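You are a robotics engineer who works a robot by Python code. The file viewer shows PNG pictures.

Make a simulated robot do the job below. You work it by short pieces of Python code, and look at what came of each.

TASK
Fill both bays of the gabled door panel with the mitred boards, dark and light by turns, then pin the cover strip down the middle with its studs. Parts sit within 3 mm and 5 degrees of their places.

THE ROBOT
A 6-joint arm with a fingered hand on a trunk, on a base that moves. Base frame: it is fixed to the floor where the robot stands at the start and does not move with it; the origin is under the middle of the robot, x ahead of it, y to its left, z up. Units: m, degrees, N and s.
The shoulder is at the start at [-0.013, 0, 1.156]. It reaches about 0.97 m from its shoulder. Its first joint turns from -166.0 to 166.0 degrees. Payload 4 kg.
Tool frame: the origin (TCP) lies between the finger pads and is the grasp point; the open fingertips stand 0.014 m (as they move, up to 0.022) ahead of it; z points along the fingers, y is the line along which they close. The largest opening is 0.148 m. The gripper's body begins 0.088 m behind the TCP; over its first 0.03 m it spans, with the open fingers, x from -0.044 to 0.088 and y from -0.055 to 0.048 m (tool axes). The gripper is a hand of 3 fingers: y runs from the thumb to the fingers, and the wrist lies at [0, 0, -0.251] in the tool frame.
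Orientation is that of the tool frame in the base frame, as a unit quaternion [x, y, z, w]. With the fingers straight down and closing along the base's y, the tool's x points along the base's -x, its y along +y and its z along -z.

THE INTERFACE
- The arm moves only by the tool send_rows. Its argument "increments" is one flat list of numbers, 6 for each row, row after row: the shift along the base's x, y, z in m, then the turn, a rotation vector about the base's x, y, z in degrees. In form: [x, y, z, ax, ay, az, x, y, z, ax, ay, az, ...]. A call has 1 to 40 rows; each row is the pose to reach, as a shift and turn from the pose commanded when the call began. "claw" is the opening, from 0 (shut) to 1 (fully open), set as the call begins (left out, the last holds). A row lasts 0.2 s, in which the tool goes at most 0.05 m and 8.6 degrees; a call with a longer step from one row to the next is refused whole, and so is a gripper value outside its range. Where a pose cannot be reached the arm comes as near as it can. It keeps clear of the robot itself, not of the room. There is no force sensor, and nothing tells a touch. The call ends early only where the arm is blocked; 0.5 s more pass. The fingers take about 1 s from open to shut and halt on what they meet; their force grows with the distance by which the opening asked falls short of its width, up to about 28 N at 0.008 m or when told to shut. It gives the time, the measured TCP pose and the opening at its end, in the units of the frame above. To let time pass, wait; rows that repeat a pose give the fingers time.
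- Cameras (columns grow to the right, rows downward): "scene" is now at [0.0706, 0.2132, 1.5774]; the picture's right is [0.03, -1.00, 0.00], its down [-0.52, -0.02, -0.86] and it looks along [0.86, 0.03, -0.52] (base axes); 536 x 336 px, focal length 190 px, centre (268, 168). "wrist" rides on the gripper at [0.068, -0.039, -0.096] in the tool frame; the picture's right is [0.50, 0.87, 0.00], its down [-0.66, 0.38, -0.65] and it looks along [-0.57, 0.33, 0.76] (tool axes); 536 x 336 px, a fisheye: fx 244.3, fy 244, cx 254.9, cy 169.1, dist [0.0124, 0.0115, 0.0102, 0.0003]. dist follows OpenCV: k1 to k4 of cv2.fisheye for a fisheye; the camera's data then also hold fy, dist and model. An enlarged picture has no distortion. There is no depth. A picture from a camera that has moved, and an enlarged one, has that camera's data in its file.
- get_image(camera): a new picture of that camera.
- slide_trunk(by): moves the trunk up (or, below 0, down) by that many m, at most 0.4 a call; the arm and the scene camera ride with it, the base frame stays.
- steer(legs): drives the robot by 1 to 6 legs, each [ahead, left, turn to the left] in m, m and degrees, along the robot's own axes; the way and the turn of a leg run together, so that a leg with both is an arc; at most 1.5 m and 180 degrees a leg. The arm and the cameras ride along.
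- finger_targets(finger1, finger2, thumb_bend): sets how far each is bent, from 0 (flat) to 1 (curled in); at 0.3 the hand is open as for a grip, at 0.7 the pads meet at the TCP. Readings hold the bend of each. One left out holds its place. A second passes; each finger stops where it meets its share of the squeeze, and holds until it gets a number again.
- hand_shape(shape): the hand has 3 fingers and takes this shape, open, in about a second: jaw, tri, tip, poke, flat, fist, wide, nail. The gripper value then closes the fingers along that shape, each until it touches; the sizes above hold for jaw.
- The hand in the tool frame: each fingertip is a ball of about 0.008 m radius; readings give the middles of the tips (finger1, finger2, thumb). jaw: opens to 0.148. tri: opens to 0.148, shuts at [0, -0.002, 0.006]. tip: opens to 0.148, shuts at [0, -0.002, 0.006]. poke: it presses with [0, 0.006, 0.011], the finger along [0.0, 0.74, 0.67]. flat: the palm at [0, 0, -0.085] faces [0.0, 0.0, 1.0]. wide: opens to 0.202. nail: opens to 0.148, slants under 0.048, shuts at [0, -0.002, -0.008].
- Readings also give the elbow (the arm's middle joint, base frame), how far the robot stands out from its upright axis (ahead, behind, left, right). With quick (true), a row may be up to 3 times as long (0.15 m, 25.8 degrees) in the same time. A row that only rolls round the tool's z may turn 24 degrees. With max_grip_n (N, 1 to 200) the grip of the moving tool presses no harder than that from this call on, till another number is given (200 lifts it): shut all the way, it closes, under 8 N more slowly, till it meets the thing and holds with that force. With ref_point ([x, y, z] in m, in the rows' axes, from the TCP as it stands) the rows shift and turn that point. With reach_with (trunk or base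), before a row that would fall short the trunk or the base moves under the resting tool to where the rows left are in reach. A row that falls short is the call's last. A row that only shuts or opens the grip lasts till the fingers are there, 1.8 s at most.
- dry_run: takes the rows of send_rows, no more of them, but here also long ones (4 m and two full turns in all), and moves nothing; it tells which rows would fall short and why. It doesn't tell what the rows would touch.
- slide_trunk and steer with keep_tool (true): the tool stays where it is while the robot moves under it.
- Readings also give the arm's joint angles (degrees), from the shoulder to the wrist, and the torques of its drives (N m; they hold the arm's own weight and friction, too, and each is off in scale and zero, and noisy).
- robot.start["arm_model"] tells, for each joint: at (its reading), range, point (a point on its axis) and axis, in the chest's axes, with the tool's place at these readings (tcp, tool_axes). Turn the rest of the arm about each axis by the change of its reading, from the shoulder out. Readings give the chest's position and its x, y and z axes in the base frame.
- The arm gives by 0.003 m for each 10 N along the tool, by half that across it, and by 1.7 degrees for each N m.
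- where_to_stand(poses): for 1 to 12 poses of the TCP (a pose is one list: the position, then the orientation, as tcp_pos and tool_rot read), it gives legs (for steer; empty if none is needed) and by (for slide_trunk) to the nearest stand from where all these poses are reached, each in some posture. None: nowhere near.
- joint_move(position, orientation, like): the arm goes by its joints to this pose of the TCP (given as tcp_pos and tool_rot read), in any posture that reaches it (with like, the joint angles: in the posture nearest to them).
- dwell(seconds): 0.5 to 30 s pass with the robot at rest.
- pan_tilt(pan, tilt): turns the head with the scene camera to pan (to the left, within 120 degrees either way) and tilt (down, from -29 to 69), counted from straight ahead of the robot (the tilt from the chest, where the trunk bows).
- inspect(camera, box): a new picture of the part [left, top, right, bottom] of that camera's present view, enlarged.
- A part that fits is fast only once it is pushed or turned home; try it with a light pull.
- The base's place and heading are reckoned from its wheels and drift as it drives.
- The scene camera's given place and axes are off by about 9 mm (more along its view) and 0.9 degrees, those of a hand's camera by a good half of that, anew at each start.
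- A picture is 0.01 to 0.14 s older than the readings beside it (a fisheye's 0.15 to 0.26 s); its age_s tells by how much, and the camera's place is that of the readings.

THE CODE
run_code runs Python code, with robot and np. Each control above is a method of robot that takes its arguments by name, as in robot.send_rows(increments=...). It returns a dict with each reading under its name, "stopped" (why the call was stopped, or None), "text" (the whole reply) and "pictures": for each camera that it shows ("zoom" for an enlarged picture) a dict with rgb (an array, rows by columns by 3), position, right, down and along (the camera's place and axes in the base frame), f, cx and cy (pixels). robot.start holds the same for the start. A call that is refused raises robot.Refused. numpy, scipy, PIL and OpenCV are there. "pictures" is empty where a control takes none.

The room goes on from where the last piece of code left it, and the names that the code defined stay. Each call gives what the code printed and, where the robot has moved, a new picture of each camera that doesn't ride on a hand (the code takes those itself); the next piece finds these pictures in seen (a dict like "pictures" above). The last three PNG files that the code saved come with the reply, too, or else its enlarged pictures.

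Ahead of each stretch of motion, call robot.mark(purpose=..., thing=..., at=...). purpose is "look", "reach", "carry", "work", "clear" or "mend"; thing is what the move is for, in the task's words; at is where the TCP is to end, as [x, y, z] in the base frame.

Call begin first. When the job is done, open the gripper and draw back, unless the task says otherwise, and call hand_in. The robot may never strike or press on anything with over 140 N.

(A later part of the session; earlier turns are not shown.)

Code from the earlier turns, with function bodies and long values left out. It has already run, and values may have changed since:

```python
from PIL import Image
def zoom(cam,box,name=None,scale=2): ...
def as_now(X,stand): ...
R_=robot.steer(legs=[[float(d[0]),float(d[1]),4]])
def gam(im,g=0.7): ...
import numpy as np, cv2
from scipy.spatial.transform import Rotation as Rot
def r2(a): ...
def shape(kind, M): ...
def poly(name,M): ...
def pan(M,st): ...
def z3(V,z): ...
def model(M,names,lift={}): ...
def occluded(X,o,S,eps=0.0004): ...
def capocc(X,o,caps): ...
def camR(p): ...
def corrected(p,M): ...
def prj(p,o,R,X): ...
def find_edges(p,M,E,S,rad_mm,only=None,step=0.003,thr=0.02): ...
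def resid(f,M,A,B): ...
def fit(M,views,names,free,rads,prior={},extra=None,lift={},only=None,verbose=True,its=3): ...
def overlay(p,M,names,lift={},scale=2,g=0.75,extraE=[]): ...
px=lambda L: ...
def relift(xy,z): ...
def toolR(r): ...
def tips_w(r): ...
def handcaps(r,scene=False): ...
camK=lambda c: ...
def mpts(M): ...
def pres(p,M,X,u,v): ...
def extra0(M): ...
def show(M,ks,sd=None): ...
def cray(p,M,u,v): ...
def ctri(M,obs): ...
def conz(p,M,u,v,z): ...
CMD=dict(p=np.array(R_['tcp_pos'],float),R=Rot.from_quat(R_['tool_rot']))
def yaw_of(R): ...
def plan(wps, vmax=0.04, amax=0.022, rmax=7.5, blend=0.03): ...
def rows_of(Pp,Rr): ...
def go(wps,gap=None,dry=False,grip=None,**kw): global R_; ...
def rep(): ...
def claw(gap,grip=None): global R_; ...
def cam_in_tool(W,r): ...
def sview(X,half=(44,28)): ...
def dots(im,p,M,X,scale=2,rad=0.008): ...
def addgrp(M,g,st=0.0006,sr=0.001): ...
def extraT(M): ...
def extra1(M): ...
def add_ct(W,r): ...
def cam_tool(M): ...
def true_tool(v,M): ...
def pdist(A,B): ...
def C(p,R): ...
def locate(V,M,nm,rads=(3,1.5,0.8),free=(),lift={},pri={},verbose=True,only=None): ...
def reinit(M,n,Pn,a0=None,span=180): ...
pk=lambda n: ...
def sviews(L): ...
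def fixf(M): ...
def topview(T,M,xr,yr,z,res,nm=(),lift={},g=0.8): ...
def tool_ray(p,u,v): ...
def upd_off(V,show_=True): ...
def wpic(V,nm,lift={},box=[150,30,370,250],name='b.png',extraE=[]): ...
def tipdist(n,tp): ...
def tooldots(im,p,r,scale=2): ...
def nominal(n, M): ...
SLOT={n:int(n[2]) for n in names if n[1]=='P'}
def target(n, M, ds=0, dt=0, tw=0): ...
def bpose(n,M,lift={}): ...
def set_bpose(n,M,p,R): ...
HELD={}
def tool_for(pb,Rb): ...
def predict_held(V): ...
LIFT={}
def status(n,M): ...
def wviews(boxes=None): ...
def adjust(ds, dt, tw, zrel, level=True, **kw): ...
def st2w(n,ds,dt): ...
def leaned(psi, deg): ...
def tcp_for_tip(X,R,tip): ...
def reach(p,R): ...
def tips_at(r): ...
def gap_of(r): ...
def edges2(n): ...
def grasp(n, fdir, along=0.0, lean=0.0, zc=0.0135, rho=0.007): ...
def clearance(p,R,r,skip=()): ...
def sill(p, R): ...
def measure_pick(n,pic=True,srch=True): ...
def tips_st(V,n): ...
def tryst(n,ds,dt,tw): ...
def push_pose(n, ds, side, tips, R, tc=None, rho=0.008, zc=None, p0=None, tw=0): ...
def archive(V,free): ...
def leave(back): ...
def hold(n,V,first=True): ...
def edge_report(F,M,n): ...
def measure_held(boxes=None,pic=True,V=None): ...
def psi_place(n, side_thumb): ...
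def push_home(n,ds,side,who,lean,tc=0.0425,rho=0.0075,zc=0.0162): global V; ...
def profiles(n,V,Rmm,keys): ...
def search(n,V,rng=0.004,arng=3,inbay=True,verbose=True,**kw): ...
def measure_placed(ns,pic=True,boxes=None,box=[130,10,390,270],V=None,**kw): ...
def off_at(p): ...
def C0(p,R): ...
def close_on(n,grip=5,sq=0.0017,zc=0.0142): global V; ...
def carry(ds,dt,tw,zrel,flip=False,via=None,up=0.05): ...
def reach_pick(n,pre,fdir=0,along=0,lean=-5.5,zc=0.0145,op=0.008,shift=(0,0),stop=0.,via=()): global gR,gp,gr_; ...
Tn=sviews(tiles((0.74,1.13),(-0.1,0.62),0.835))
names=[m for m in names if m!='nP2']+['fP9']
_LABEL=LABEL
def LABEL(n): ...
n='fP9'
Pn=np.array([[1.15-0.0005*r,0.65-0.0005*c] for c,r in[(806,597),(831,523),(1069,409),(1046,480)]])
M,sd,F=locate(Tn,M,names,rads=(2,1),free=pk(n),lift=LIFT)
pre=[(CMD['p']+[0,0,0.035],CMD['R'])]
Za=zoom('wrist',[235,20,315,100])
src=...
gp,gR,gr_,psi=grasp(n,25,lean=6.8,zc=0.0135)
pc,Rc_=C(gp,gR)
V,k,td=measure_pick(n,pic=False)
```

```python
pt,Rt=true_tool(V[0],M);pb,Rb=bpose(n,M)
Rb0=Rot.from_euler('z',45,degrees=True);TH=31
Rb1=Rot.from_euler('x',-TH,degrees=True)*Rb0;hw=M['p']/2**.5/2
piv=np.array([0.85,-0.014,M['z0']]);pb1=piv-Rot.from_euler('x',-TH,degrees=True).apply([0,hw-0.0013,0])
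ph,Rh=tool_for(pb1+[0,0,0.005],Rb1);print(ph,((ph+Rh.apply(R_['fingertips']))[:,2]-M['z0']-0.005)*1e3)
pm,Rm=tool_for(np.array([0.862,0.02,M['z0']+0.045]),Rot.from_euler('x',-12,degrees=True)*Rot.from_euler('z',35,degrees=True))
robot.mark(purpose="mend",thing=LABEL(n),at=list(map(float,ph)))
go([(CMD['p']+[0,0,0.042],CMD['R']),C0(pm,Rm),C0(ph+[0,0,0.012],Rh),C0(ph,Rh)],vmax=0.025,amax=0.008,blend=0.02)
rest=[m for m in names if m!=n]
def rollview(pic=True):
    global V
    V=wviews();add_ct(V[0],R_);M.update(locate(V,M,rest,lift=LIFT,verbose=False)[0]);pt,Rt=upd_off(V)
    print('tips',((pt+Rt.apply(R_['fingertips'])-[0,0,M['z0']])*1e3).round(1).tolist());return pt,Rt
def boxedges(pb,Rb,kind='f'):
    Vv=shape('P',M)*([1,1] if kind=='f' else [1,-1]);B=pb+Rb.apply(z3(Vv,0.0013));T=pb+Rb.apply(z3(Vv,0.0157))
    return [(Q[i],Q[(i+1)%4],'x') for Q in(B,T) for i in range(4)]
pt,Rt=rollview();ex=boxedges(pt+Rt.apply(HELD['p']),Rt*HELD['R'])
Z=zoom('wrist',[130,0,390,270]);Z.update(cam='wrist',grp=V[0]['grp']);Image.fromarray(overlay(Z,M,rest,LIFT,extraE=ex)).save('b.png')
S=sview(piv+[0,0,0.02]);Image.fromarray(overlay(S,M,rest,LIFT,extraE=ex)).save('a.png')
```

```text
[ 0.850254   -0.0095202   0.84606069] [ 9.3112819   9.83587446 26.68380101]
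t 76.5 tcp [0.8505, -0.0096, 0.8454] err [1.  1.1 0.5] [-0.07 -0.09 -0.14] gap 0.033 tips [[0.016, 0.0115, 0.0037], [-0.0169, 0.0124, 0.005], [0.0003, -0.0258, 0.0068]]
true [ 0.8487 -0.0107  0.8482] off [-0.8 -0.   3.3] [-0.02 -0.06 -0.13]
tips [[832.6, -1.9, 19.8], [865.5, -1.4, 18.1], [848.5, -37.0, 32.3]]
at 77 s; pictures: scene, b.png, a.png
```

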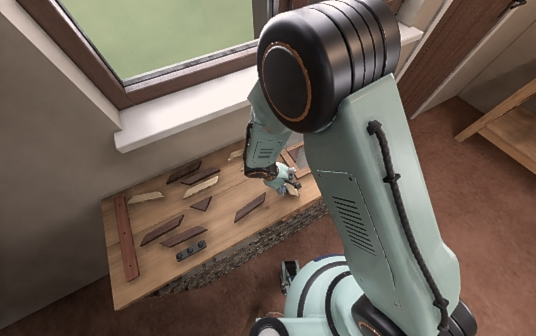

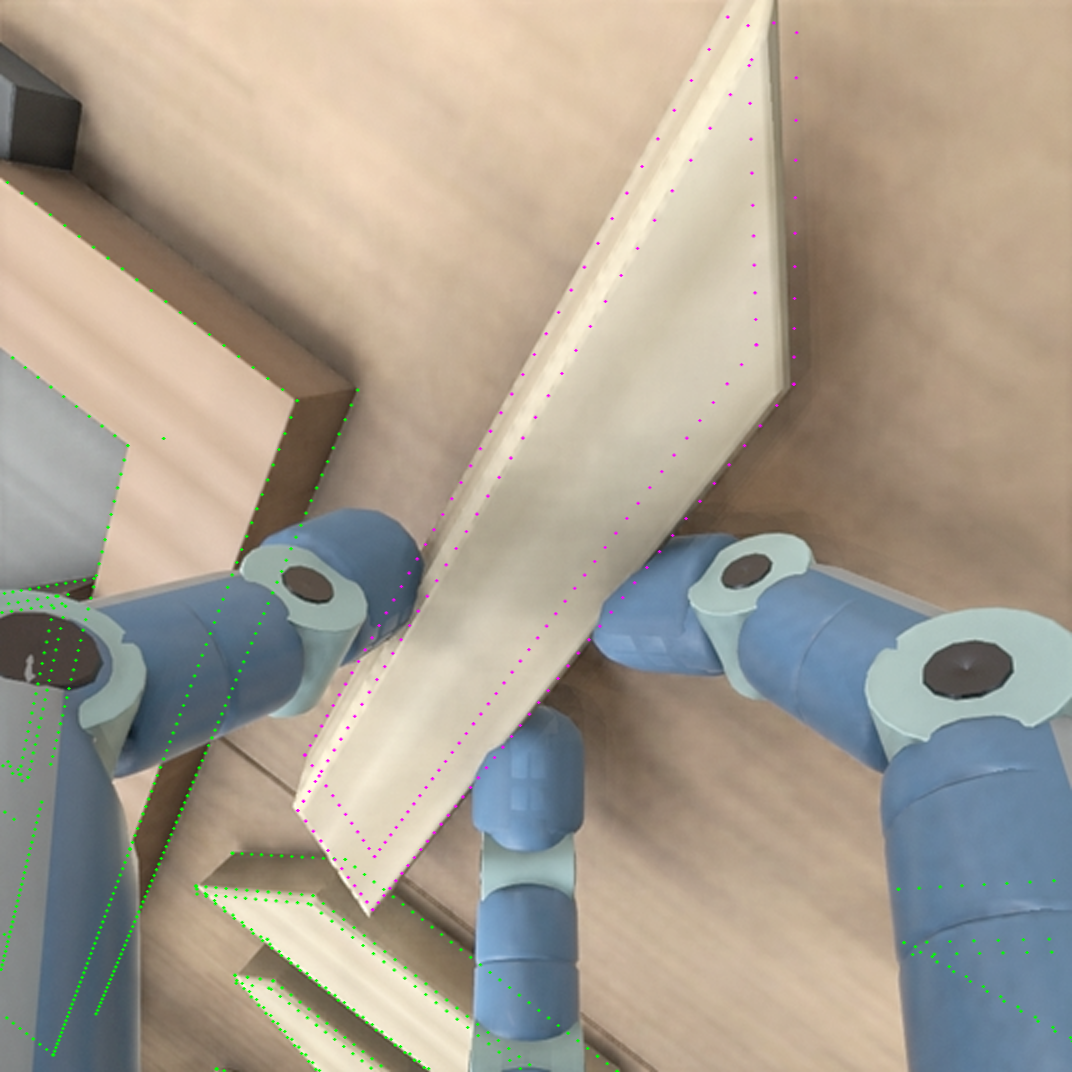

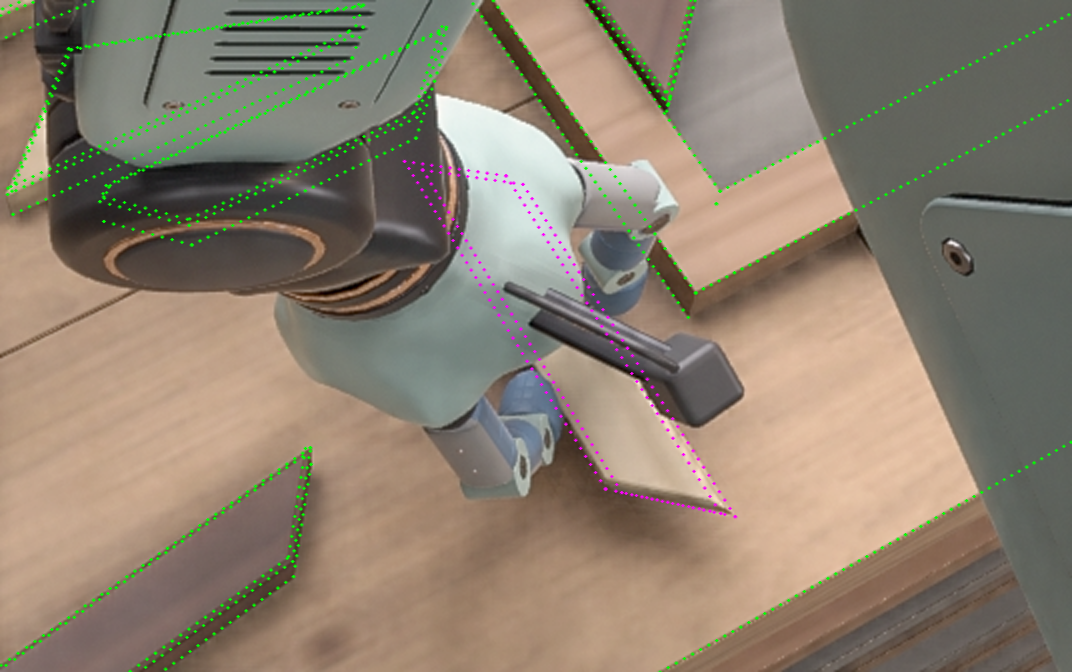

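```python
go([(CMD['p']-[0,0,0.0065],CMD['R'])],vmax=0.003,amax=0.002);print(R_['joint torques'],R_['bend'])
pt,Rt=rollview();ex=boxedges(pt+Rt.apply(HELD['p']),Rt*HELD['R'])
Z=zoom('wrist',[130,0,390,270]);Z.update(cam='wrist',grp=V[0]['grp']);Image.fromarray(overlay(Z,M,rest,LIFT,extraE=ex)).save('b.png')
S=sview(piv+[-0.02,0,0.01]);Image.fromarray(overlay(S,M,rest,LIFT,extraE=ex)).save('a.png')
print(min(e[0][2] for e in ex)-M['z0'])
```

```text
t 77.5 tcp [0.8502, -0.0093, 0.8417] err [0.7 1.4 3.3] [-0.07 -0.23 -0.23] gap 0.033 tips [[0.016, 0.0115, 0.0037], [-0.0169, 0.0124, 0.005], [0.0003, -0.0258, 0.0068]]
[-0.66, -16.24, -1.19, -2.81, -0.34, 0.46, 0.13] [0.64, 0.64, 0.6]
true [ 0.8487 -0.0108  0.841 ] off [-0.8 -0.1  2.7] [-0.03 -0.1  -0.19]
tips [[832.6, -2.0, 12.7], [865.5, -1.5, 11.0], [848.5, -37.1, 25.1]]
0.0003341967708850868
at 77 s; pictures: scene, b.png, a.png
```

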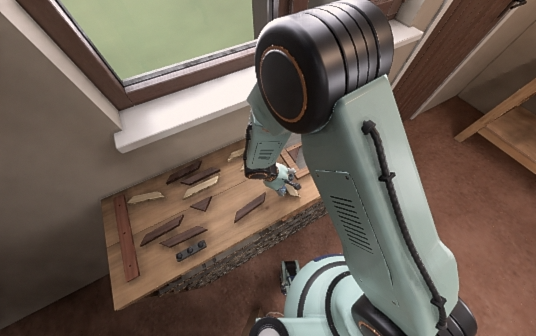

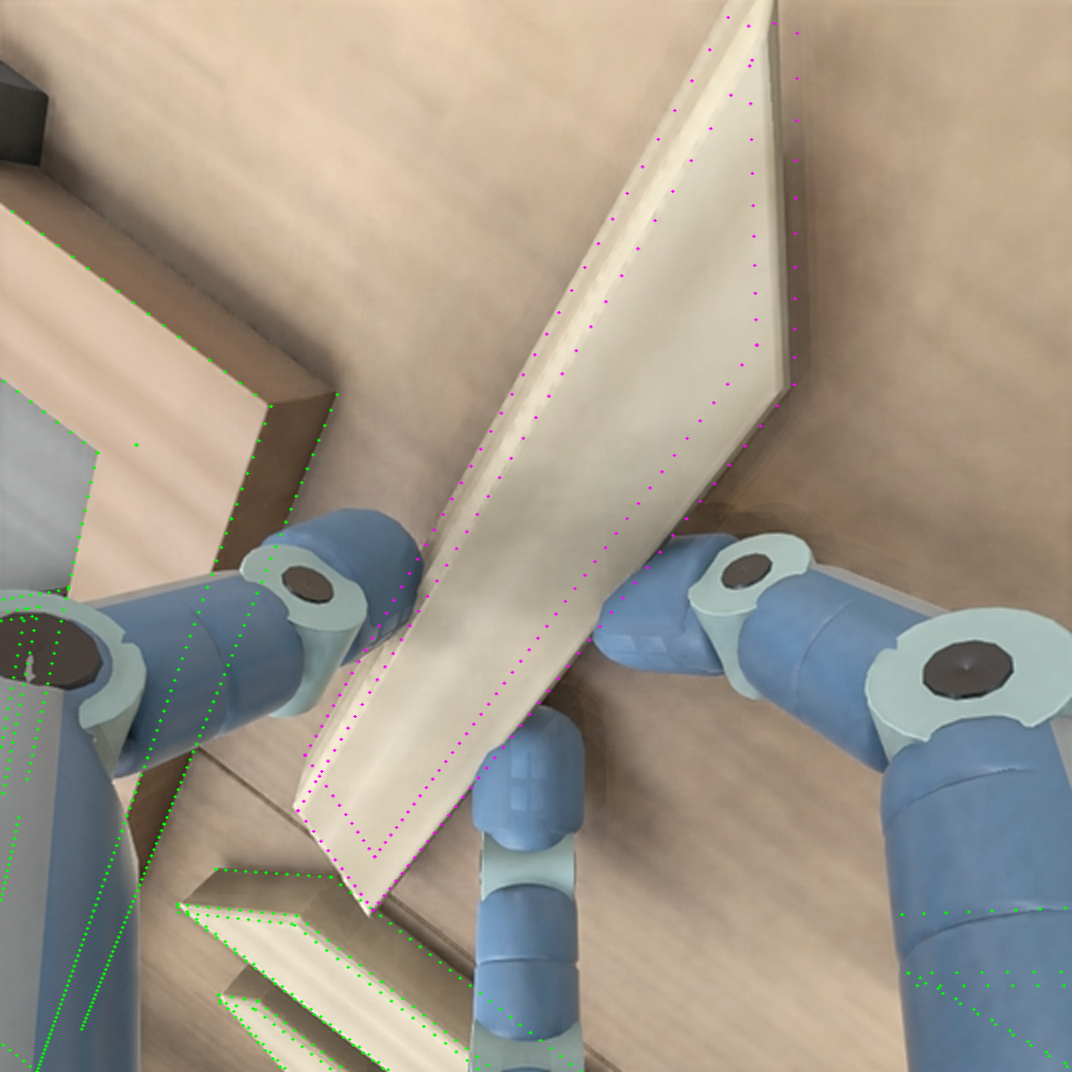

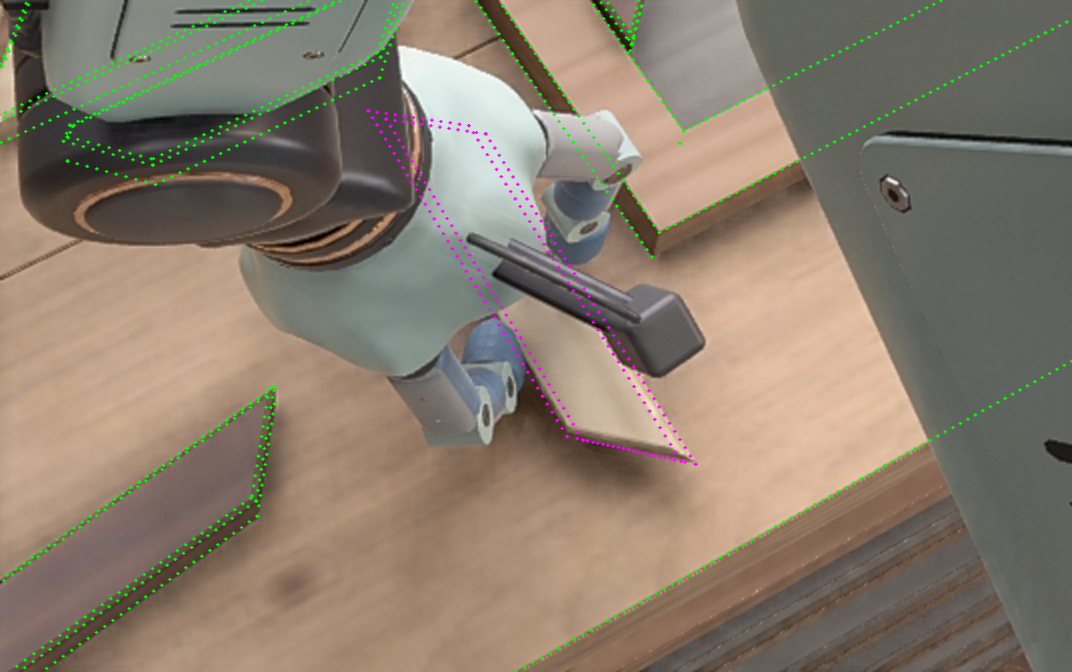

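```python
go([(CMD['p']-[0,0,0.0008],CMD['R'])],vmax=0.003,amax=0.002)
R_=robot.finger_targets(finger1=0.555,finger2=0.555);rep();print(R_['joint torques'],R_['bend'])
pt,Rt=rollview();ex=boxedges(pt+Rt.apply(HELD['p']),Rt*HELD['R'])
Z=zoom('wrist',[130,0,390,270]);Z.update(cam='wrist',grp=V[0]['grp']);Image.fromarray(overlay(Z,M,rest,LIFT,extraE=ex)).save('b.png')
S=sview(piv+[-0.02,0,0.01]);Image.fromarray(overlay(S,M,rest,LIFT,extraE=ex)).save('a.png')
```

```text
t 77.9 tcp [0.8489, -0.0106, 0.8408] err [-0.6  0.1  3.2] [-0.07 -0.23 -0.23] gap 0.033 tips [[0.016, 0.0115, 0.0037], [-0.0169, 0.0124, 0.005], [0.0003, -0.0258, 0.0068]]
t 78.9 tcp [0.8489, -0.0106, 0.8408] err [-0.6  0.1  3.2] [-0.07 -0.23 -0.23] gap 0.0307 tips [[0.0213, 0.0136, 0.0017], [-0.0216, 0.0136, 0.0029], [0.0004, -0.028, 0.0064]]
[-0.95, -16.57, -1.54, -2.83, -0.27, 0.6, 0.15] [0.62, 0.61, 0.6]
true [ 0.8487 -0.0108  0.8396] off [-0.8 -0.1  2.1] [-0.02 -0.13 -0.16]
tips [[827.3, 0.8, 12.2], [870.2, 0.5, 11.0], [848.5, -39.0, 25.0]]
at 79 s; pictures: scene, b.png, a.png
```

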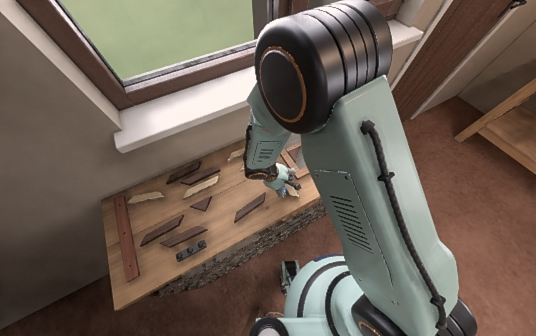

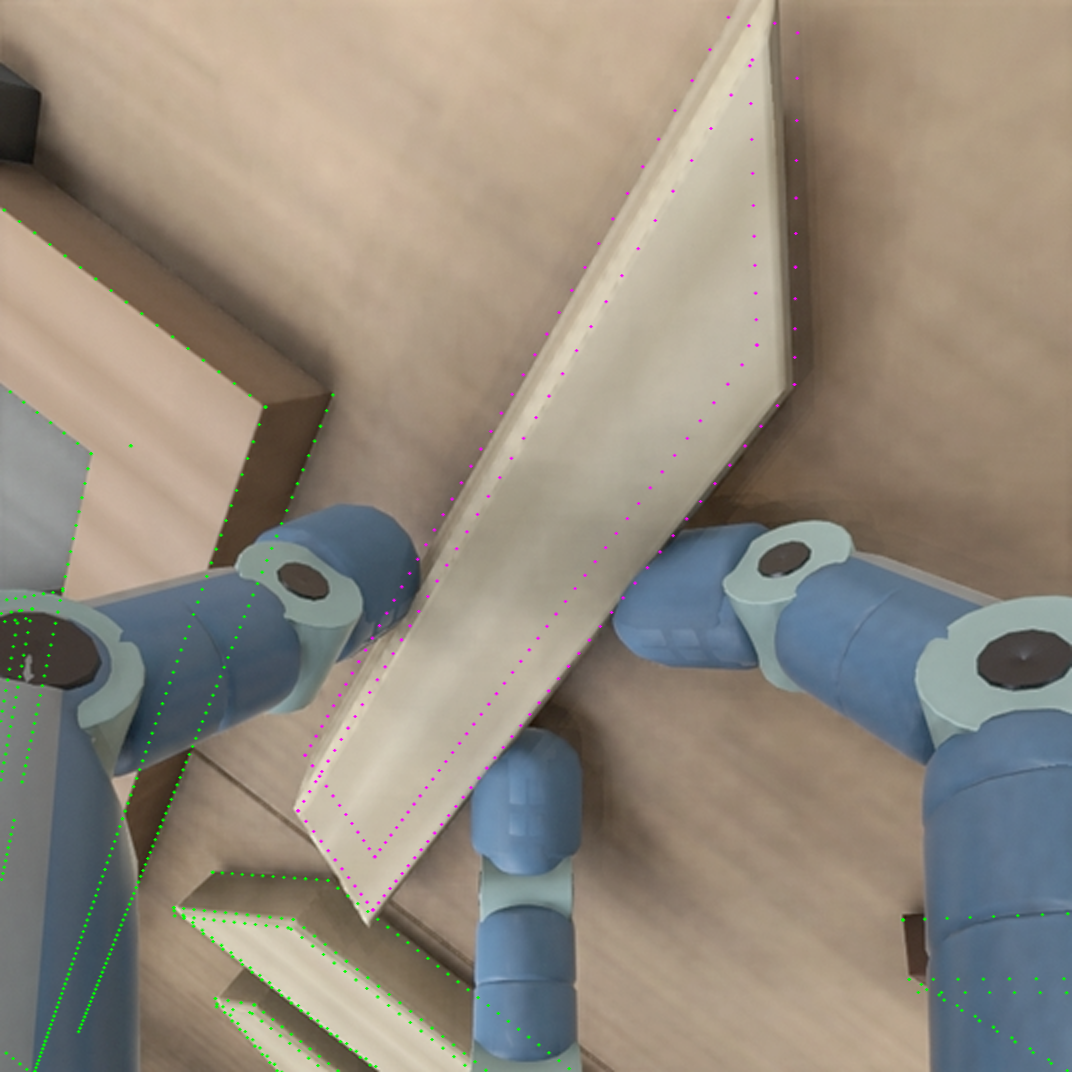

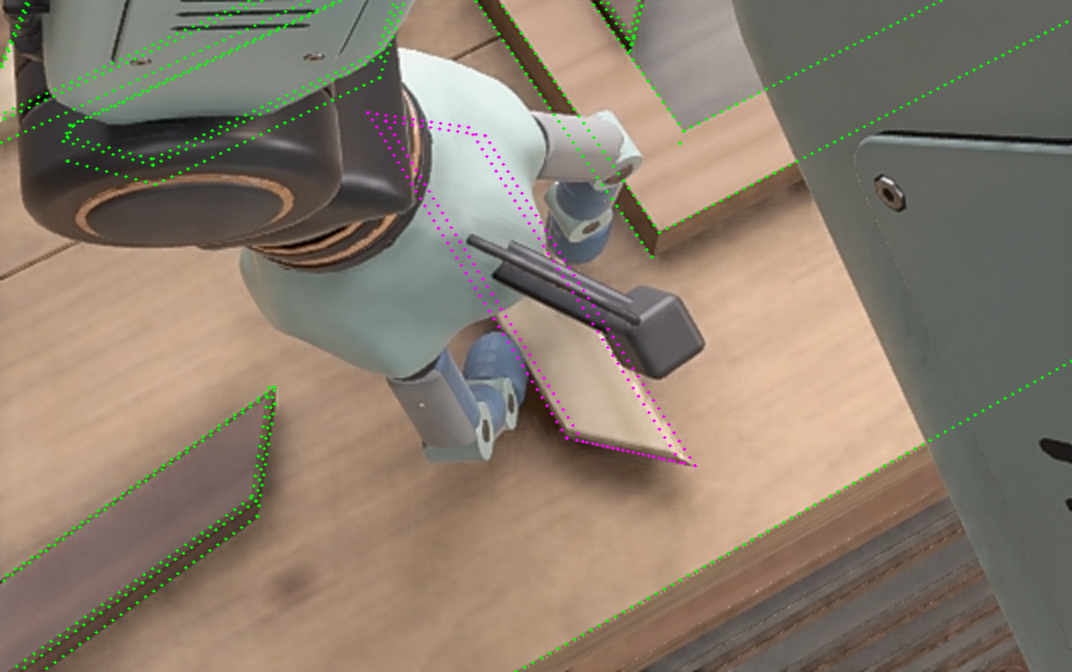

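```python
p0=CMD['p'].copy();R0=CMD['R']
arc=[(2.4,1.6),(6.5,3.7),(12.0,5.7),(17.0,7.0)]
robot.mark(purpose="mend",thing=LABEL(n),at=list(map(float,p0+[0,0.017,0.007])))
go([(p0+np.array([0,y,z+0.5])*1e-3,R0) for y,z in arc],vmax=0.003,amax=0.002,blend=0.002)
pt,Rt=rollview()
Z=zoom('wrist',[130,0,390,270]);Z.update(cam='wrist',grp=V[0]['grp']);Image.fromarray(overlay(Z,M,rest,LIFT)).save('b.png')
S=sview(piv+[-0.02,0,0.01]);Image.fromarray(overlay(S,M,rest,LIFT)).save('a.png')
```

```text
t 80.7 tcp [0.8498, 0.0078, 0.8466] err [0.3 1.5 1.5] [-0.07 -0.23 -0.23] gap 0.031 tips [[0.0213, 0.0136, 0.0017], [-0.0228, 0.0134, 0.0027], [0.0004, -0.028, 0.0064]]
true [0.8492 0.0061 0.8454] off [-0.3 -0.2  0.3] [-0.12 -0.13 -0.22]
tips [[827.9, 17.7, 18.0], [872.0, 17.3, 17.0], [849.0, -22.0, 30.8]]
at 81 s; pictures: scene, b.png, a.png
```

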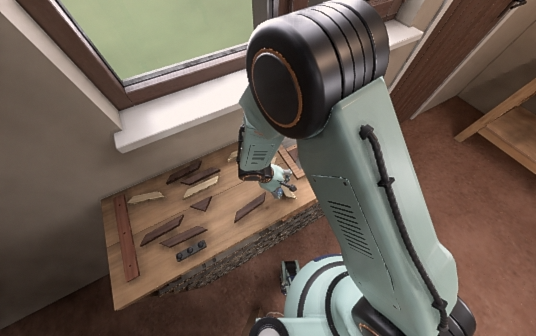

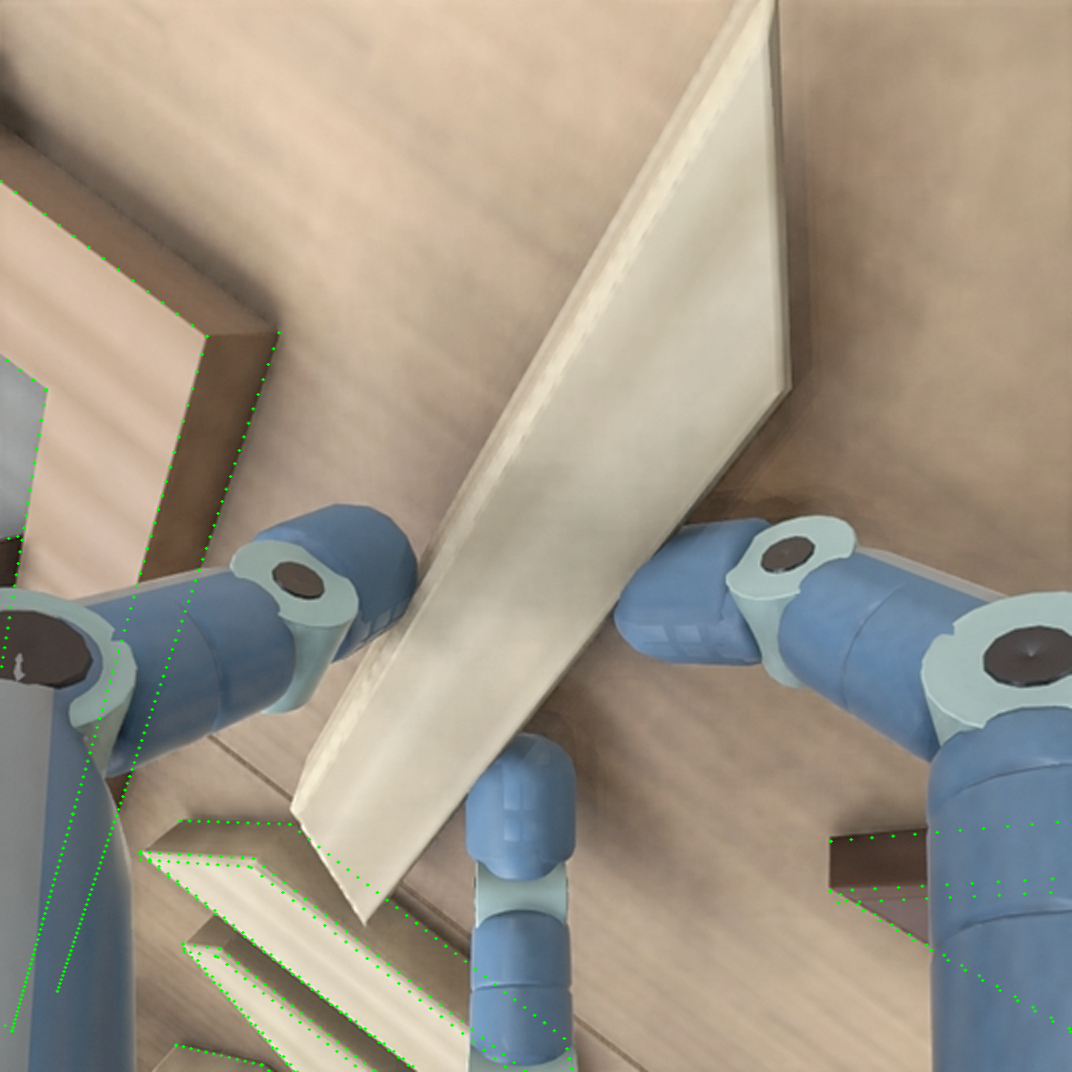

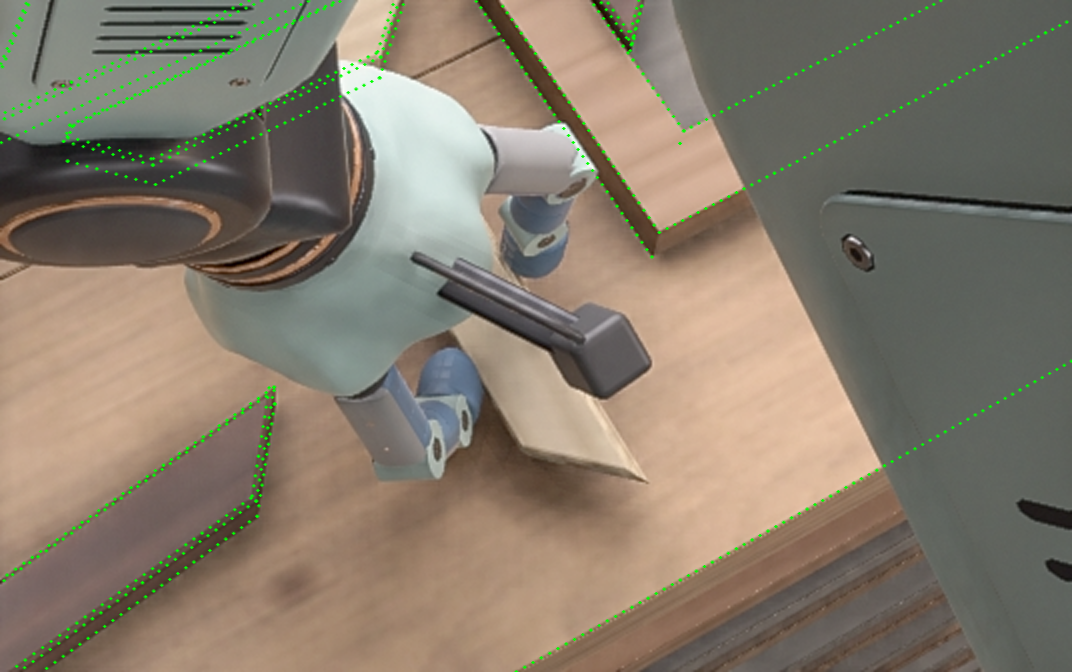

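```python
go([(CMD['p']-[0,0,0.0072],CMD['R'])],vmax=0.003,amax=0.002)
R_=robot.finger_targets(finger1=0.47,finger2=0.47);rep();print(R_['joint torques'],R_['bend'])
pt,Rt=rollview();ex=boxedges(pt+Rt.apply(HELD['p']),Rt*HELD['R'])
Z=zoom('wrist',[130,0,390,270]);Z.update(cam='wrist',grp=V[0]['grp']);Image.fromarray(overlay(Z,M,rest,LIFT,extraE=ex)).save('b.png')
S=sview(piv+[-0.02,0.02,0.01]);Image.fromarray(overlay(S,M,rest,LIFT,extraE=ex)).save('a.png')
```

```text
t 81.7 tcp [0.8491, 0.0065, 0.8375] err [-0.4  0.2 -0.4] [-0.07 -0.12 -0.25] gap 0.031 tips [[0.0213, 0.0136, 0.0017], [-0.0228, 0.0134, 0.0027], [0.0004, -0.028, 0.0064]]
t 83.0 tcp [0.8503, 0.0063, 0.8401] err [0.8 0.  2.2] [-0.07 -0.23 -0.23] gap 0.0394 tips [[0.0303, 0.0172, 0.0031], [-0.0302, 0.0157, 0.0033], [0.0004, -0.028, 0.0064]]
[-1.38, -16.15, -1.23, -2.6, -0.1, 0.11, 0.07] [0.56, 0.57, 0.6]
true [0.8485 0.0067 0.839 ] off [-1.   0.4  1.1] [-0.03 -0.15 -0.19]
tips [[818.1, 20.9, 8.8], [878.6, 19.8, 9.1], [848.2, -21.5, 24.3]]
at 83 s; pictures: scene, b.png, a.png
```

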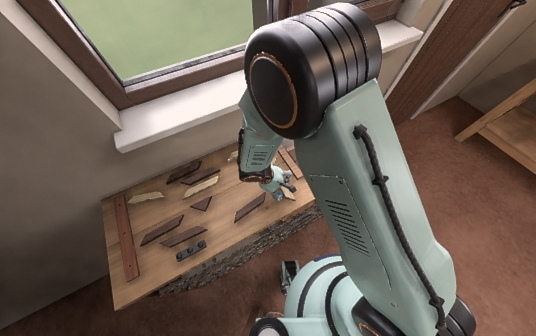

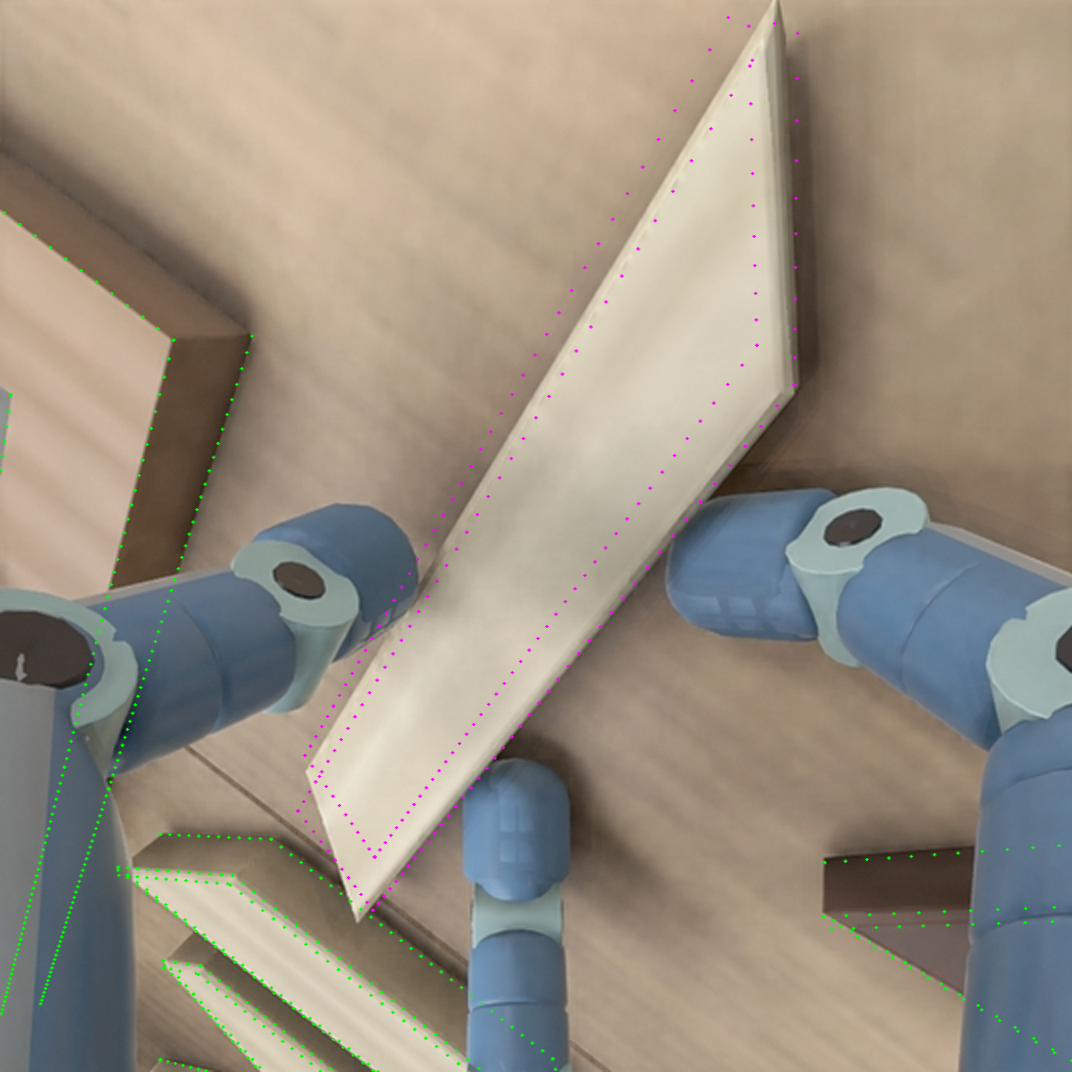

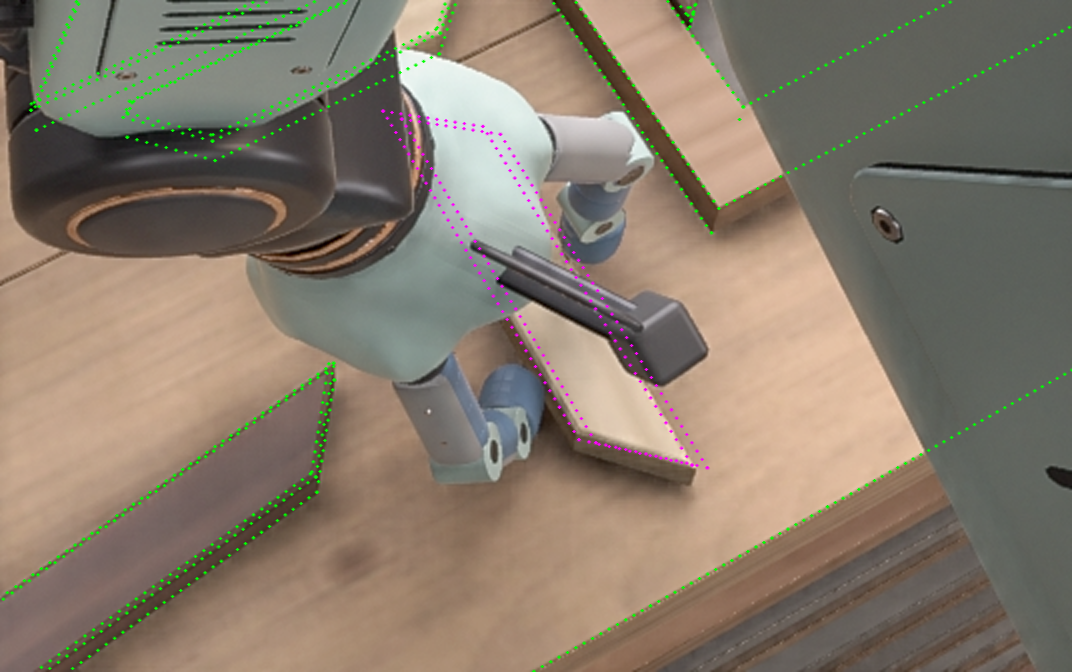

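```python
M.update({n+'.x':0.8485,n+'.y':-0.006,n+'.a':np.radians(45),n+'.z':0,n+'.gx':0,n+'.gy':0})
search(n,V,rng=0.007,arng=4,inbay=False);print([M[k] for k in pk(n)])
Z=wpic(V,names,LIFT,box=[130,0,390,270])
gp,gR,gr_,psi=grasp(n,90,lean=6.5,zc=0.0137);print(gp.round(4),round(gr_,4),round(psi,1),clearance(gp,gR,gr_+0.008))
O=pan(M,[[-M['fw'],-0.131],[-M['fw'],0]]);print(O)
print(reach([0.87,-0.035,0.845],leaned(1,-54)))
```

```text
search fP9 score 0.68 bg 0.13 [ 0.3  3.7 -0.6]
[np.float64(0.8490043478260869), np.float64(-0.0023478260869565218), np.float64(0.7746576756928678)]
[0.8491 0.0039 0.8406] 0.0276 -0.6 ([('fP9', [11.0, 11.0, 15.0])], array([16.5, 16.5, 10.4]))
[[ 0.84092904 -0.06781923]
 [ 0.97190894 -0.06552419]]
every row is in reach
at 83 s; pictures: scene, b.png
```

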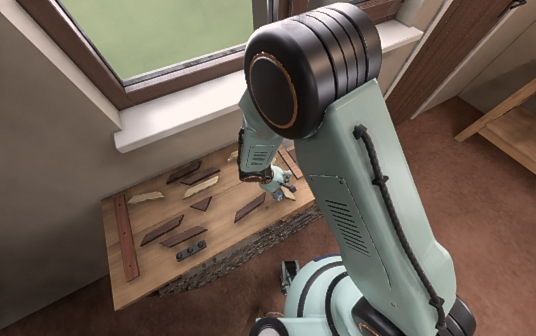

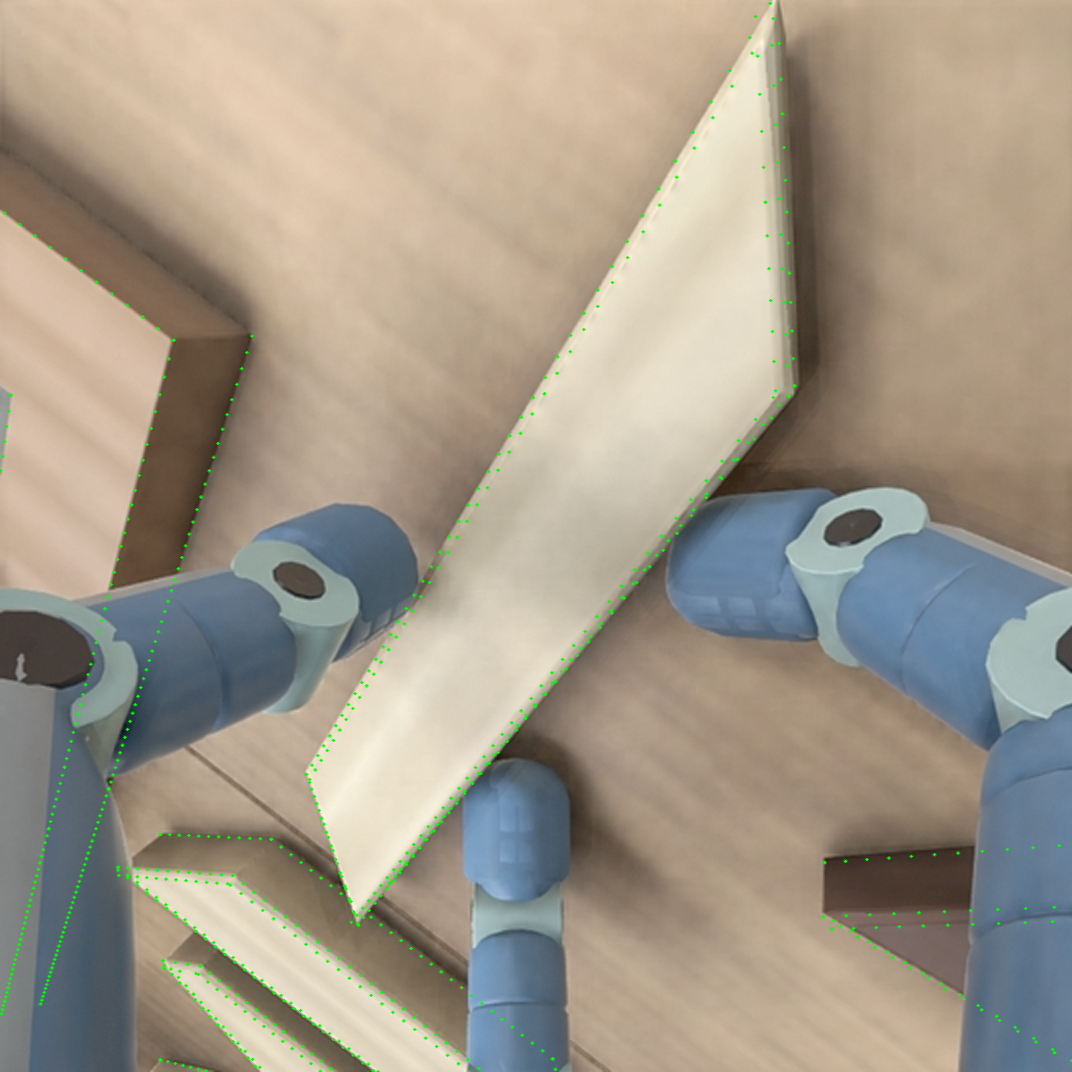

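```python
pt,Rt=true_tool(V[0],M)
robot.mark(purpose="mend",thing=LABEL(n),at=list(map(float,gp)))
go([(CMD['p']+[0,0,0.007],CMD['R']),C0(gp+[0,0,0.008],gR),C0(gp,gR)],gap=gap_of(gr_+0.008),vmax=0.006,amax=0.004,blend=0.002)
V,k,td=measure_pick(n,pic=False)
close_on(n,grip=7,sq=0.006,zc=0.0135)
Z=wpic(V,names,LIFT,box=[130,0,390,270])
```

```text
t 85.0 tcp [0.8486, 0.0035, 0.84] err [0.3 0.8 0.6] [-0.08 -0.08  0.04] gap 0.0551 tips [[0.0309, 0.0182, 0.0053], [-0.0304, 0.0181, 0.0051], [0.0001, -0.0358, 0.0059]]
fP9 pts 328 med 0.09 moved [-0.62 -0.03 -0.3 ]
true [0.8474 0.0024 0.8412] off [-0.9 -0.2  1.8] [-0.13 -0.11 -0.02]
tip heights [17.6 17.9 11.1] to side [ 9.7  9.9 16.5]
centre by [ 0.   1.4 -0.9]
t 85.7 tcp [0.8489, 0.0042, 0.8389] err [0.6 0.1 0.4] [-0.08 -0.19 -0.08] gap 0.0366 tips [[0.0229, 0.014, 0.0062], [-0.0221, 0.0147, 0.0057], [-0.0007, -0.0273, 0.0059]]
fP9 pts 260 med 0.1 moved [ 0.14 -0.2   0.15]
true [0.847  0.0035 0.8397] off [-1.2 -0.5  1.3] [-0.16 -0.19 -0.01]
tip heights [14.7 15.4 10.5] to side [7.  7.8 6.8]
in hand [-1.5 -8.2 18.6] [-4.37  4.61 44.68]
at 86 s; pictures: scene, b.png
```

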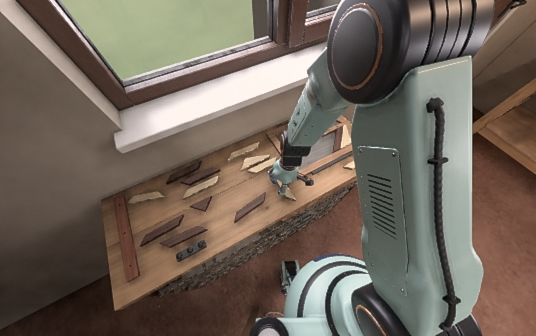

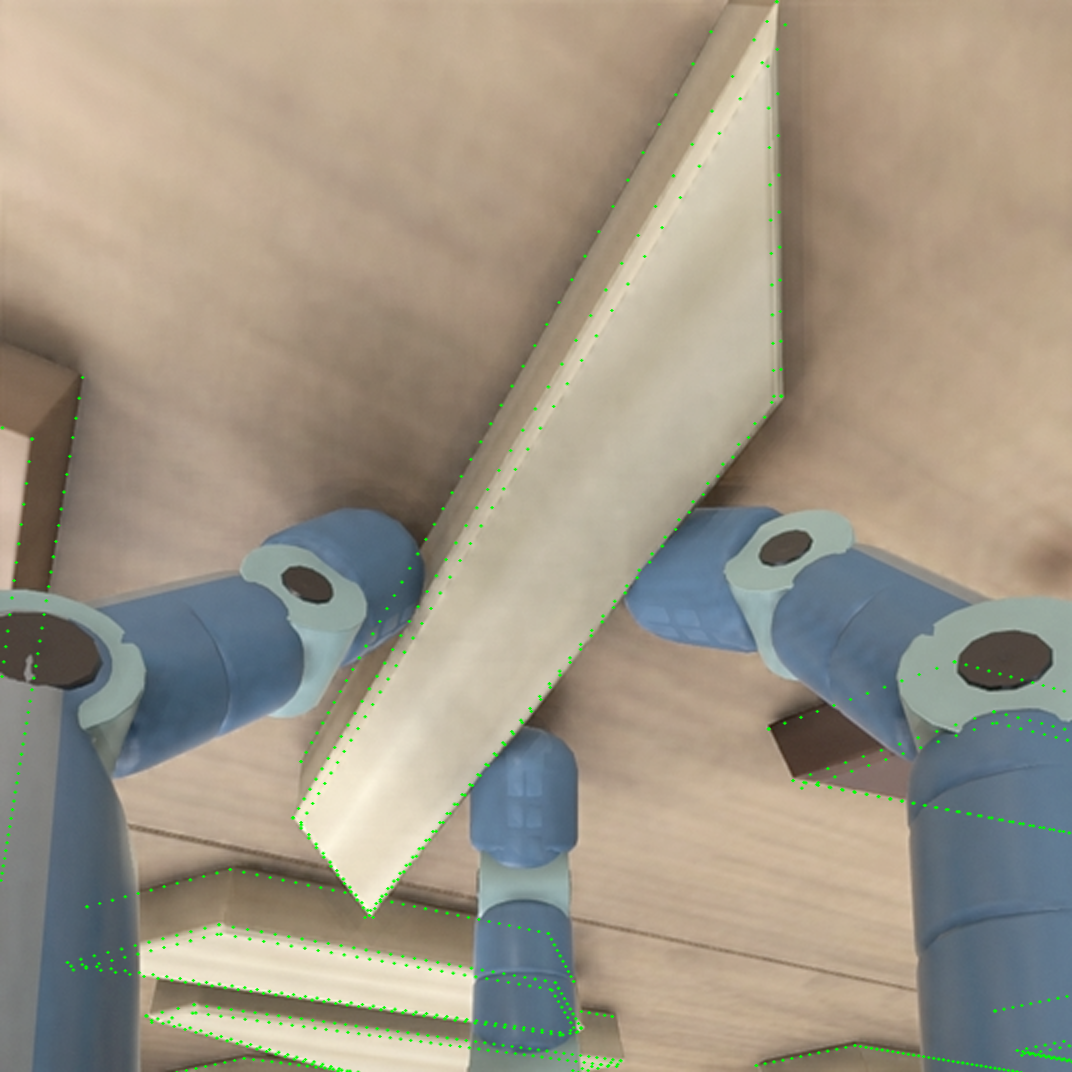

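```python
TH=62;Rz1=Rot.from_euler('z',1,degrees=True);Rr=Rz1*Rot.from_euler('x',-TH,degrees=True);Rb1=Rr*Rb0
ywall=-0.0672
def lean_pose(hp,gapw):
    # hp: height of the lower corner; gapw: gap between the underside and the panel's top edge
    piv=np.array([0.875,ywall+(M['fh']-hp)/np.tan(np.radians(TH))+gapw,M['z0']+hp]);return tool_for(piv-Rr.apply([0,hw,0]),Rb1)
ph,Rh=lean_pose(0.012,0.0008);print(ph,((ph+Rh.apply(R_['fingertips']))-[0,0,M['z0']])*1e3)
p1,_=lean_pose(0.017,0.006)
pm,Rm=tool_for(np.array([0.86,-0.022,M['z0']+0.024]),Rot.from_euler('x',-25,degrees=True)*Rb0)
robot.mark(purpose="mend",thing=LABEL(n),at=list(map(float,ph)))
go([(CMD['p']+[0,0,0.014],CMD['R']),C0(pm,Rm),C0(p1,Rh)],vmax=0.01,amax=0.004,blend=0.006,rmax=6)
pt,Rt=rollview();ex=boxedges(pt+Rt.apply(HELD['p']),Rt*HELD['R'])
Z=zoom('wrist',[130,0,390,270]);Z.update(cam='wrist',grp=V[0]['grp']);Image.fromarray(overlay(Z,M,rest,LIFT,extraE=ex)).save('b.png')
S=sview([0.85,-0.04,0.84]);Image.fromarray(overlay(S,M,rest,LIFT,extraE=ex)).save('a.png')
```

```text
[ 0.8731927  -0.04912401  0.84806594] [[850.22966377 -46.83812513  12.69300891]
 [895.20167714 -45.0619573   12.37169778]
 [874.33978127 -69.37765143  46.94811054]]
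t 89.2 tcp [0.8733, -0.047, 0.8528] err [0.7 0.7 0.9] [ 0.12 -0.11 -0.16] gap 0.0347 tips [[0.0161, 0.0112, 0.0037], [-0.0161, 0.0109, 0.0027], [0.0007, -0.0271, 0.0061]]
true [ 0.8717 -0.0477  0.8529] off [-0.9  0.   1.1] [ 0.11  0.05 -0.21]
tips [[855.5, -44.7, 21.3], [887.7, -43.5, 22.1], [871.4, -68.1, 51.5]]
at 89 s; pictures: scene, b.png, a.png
```

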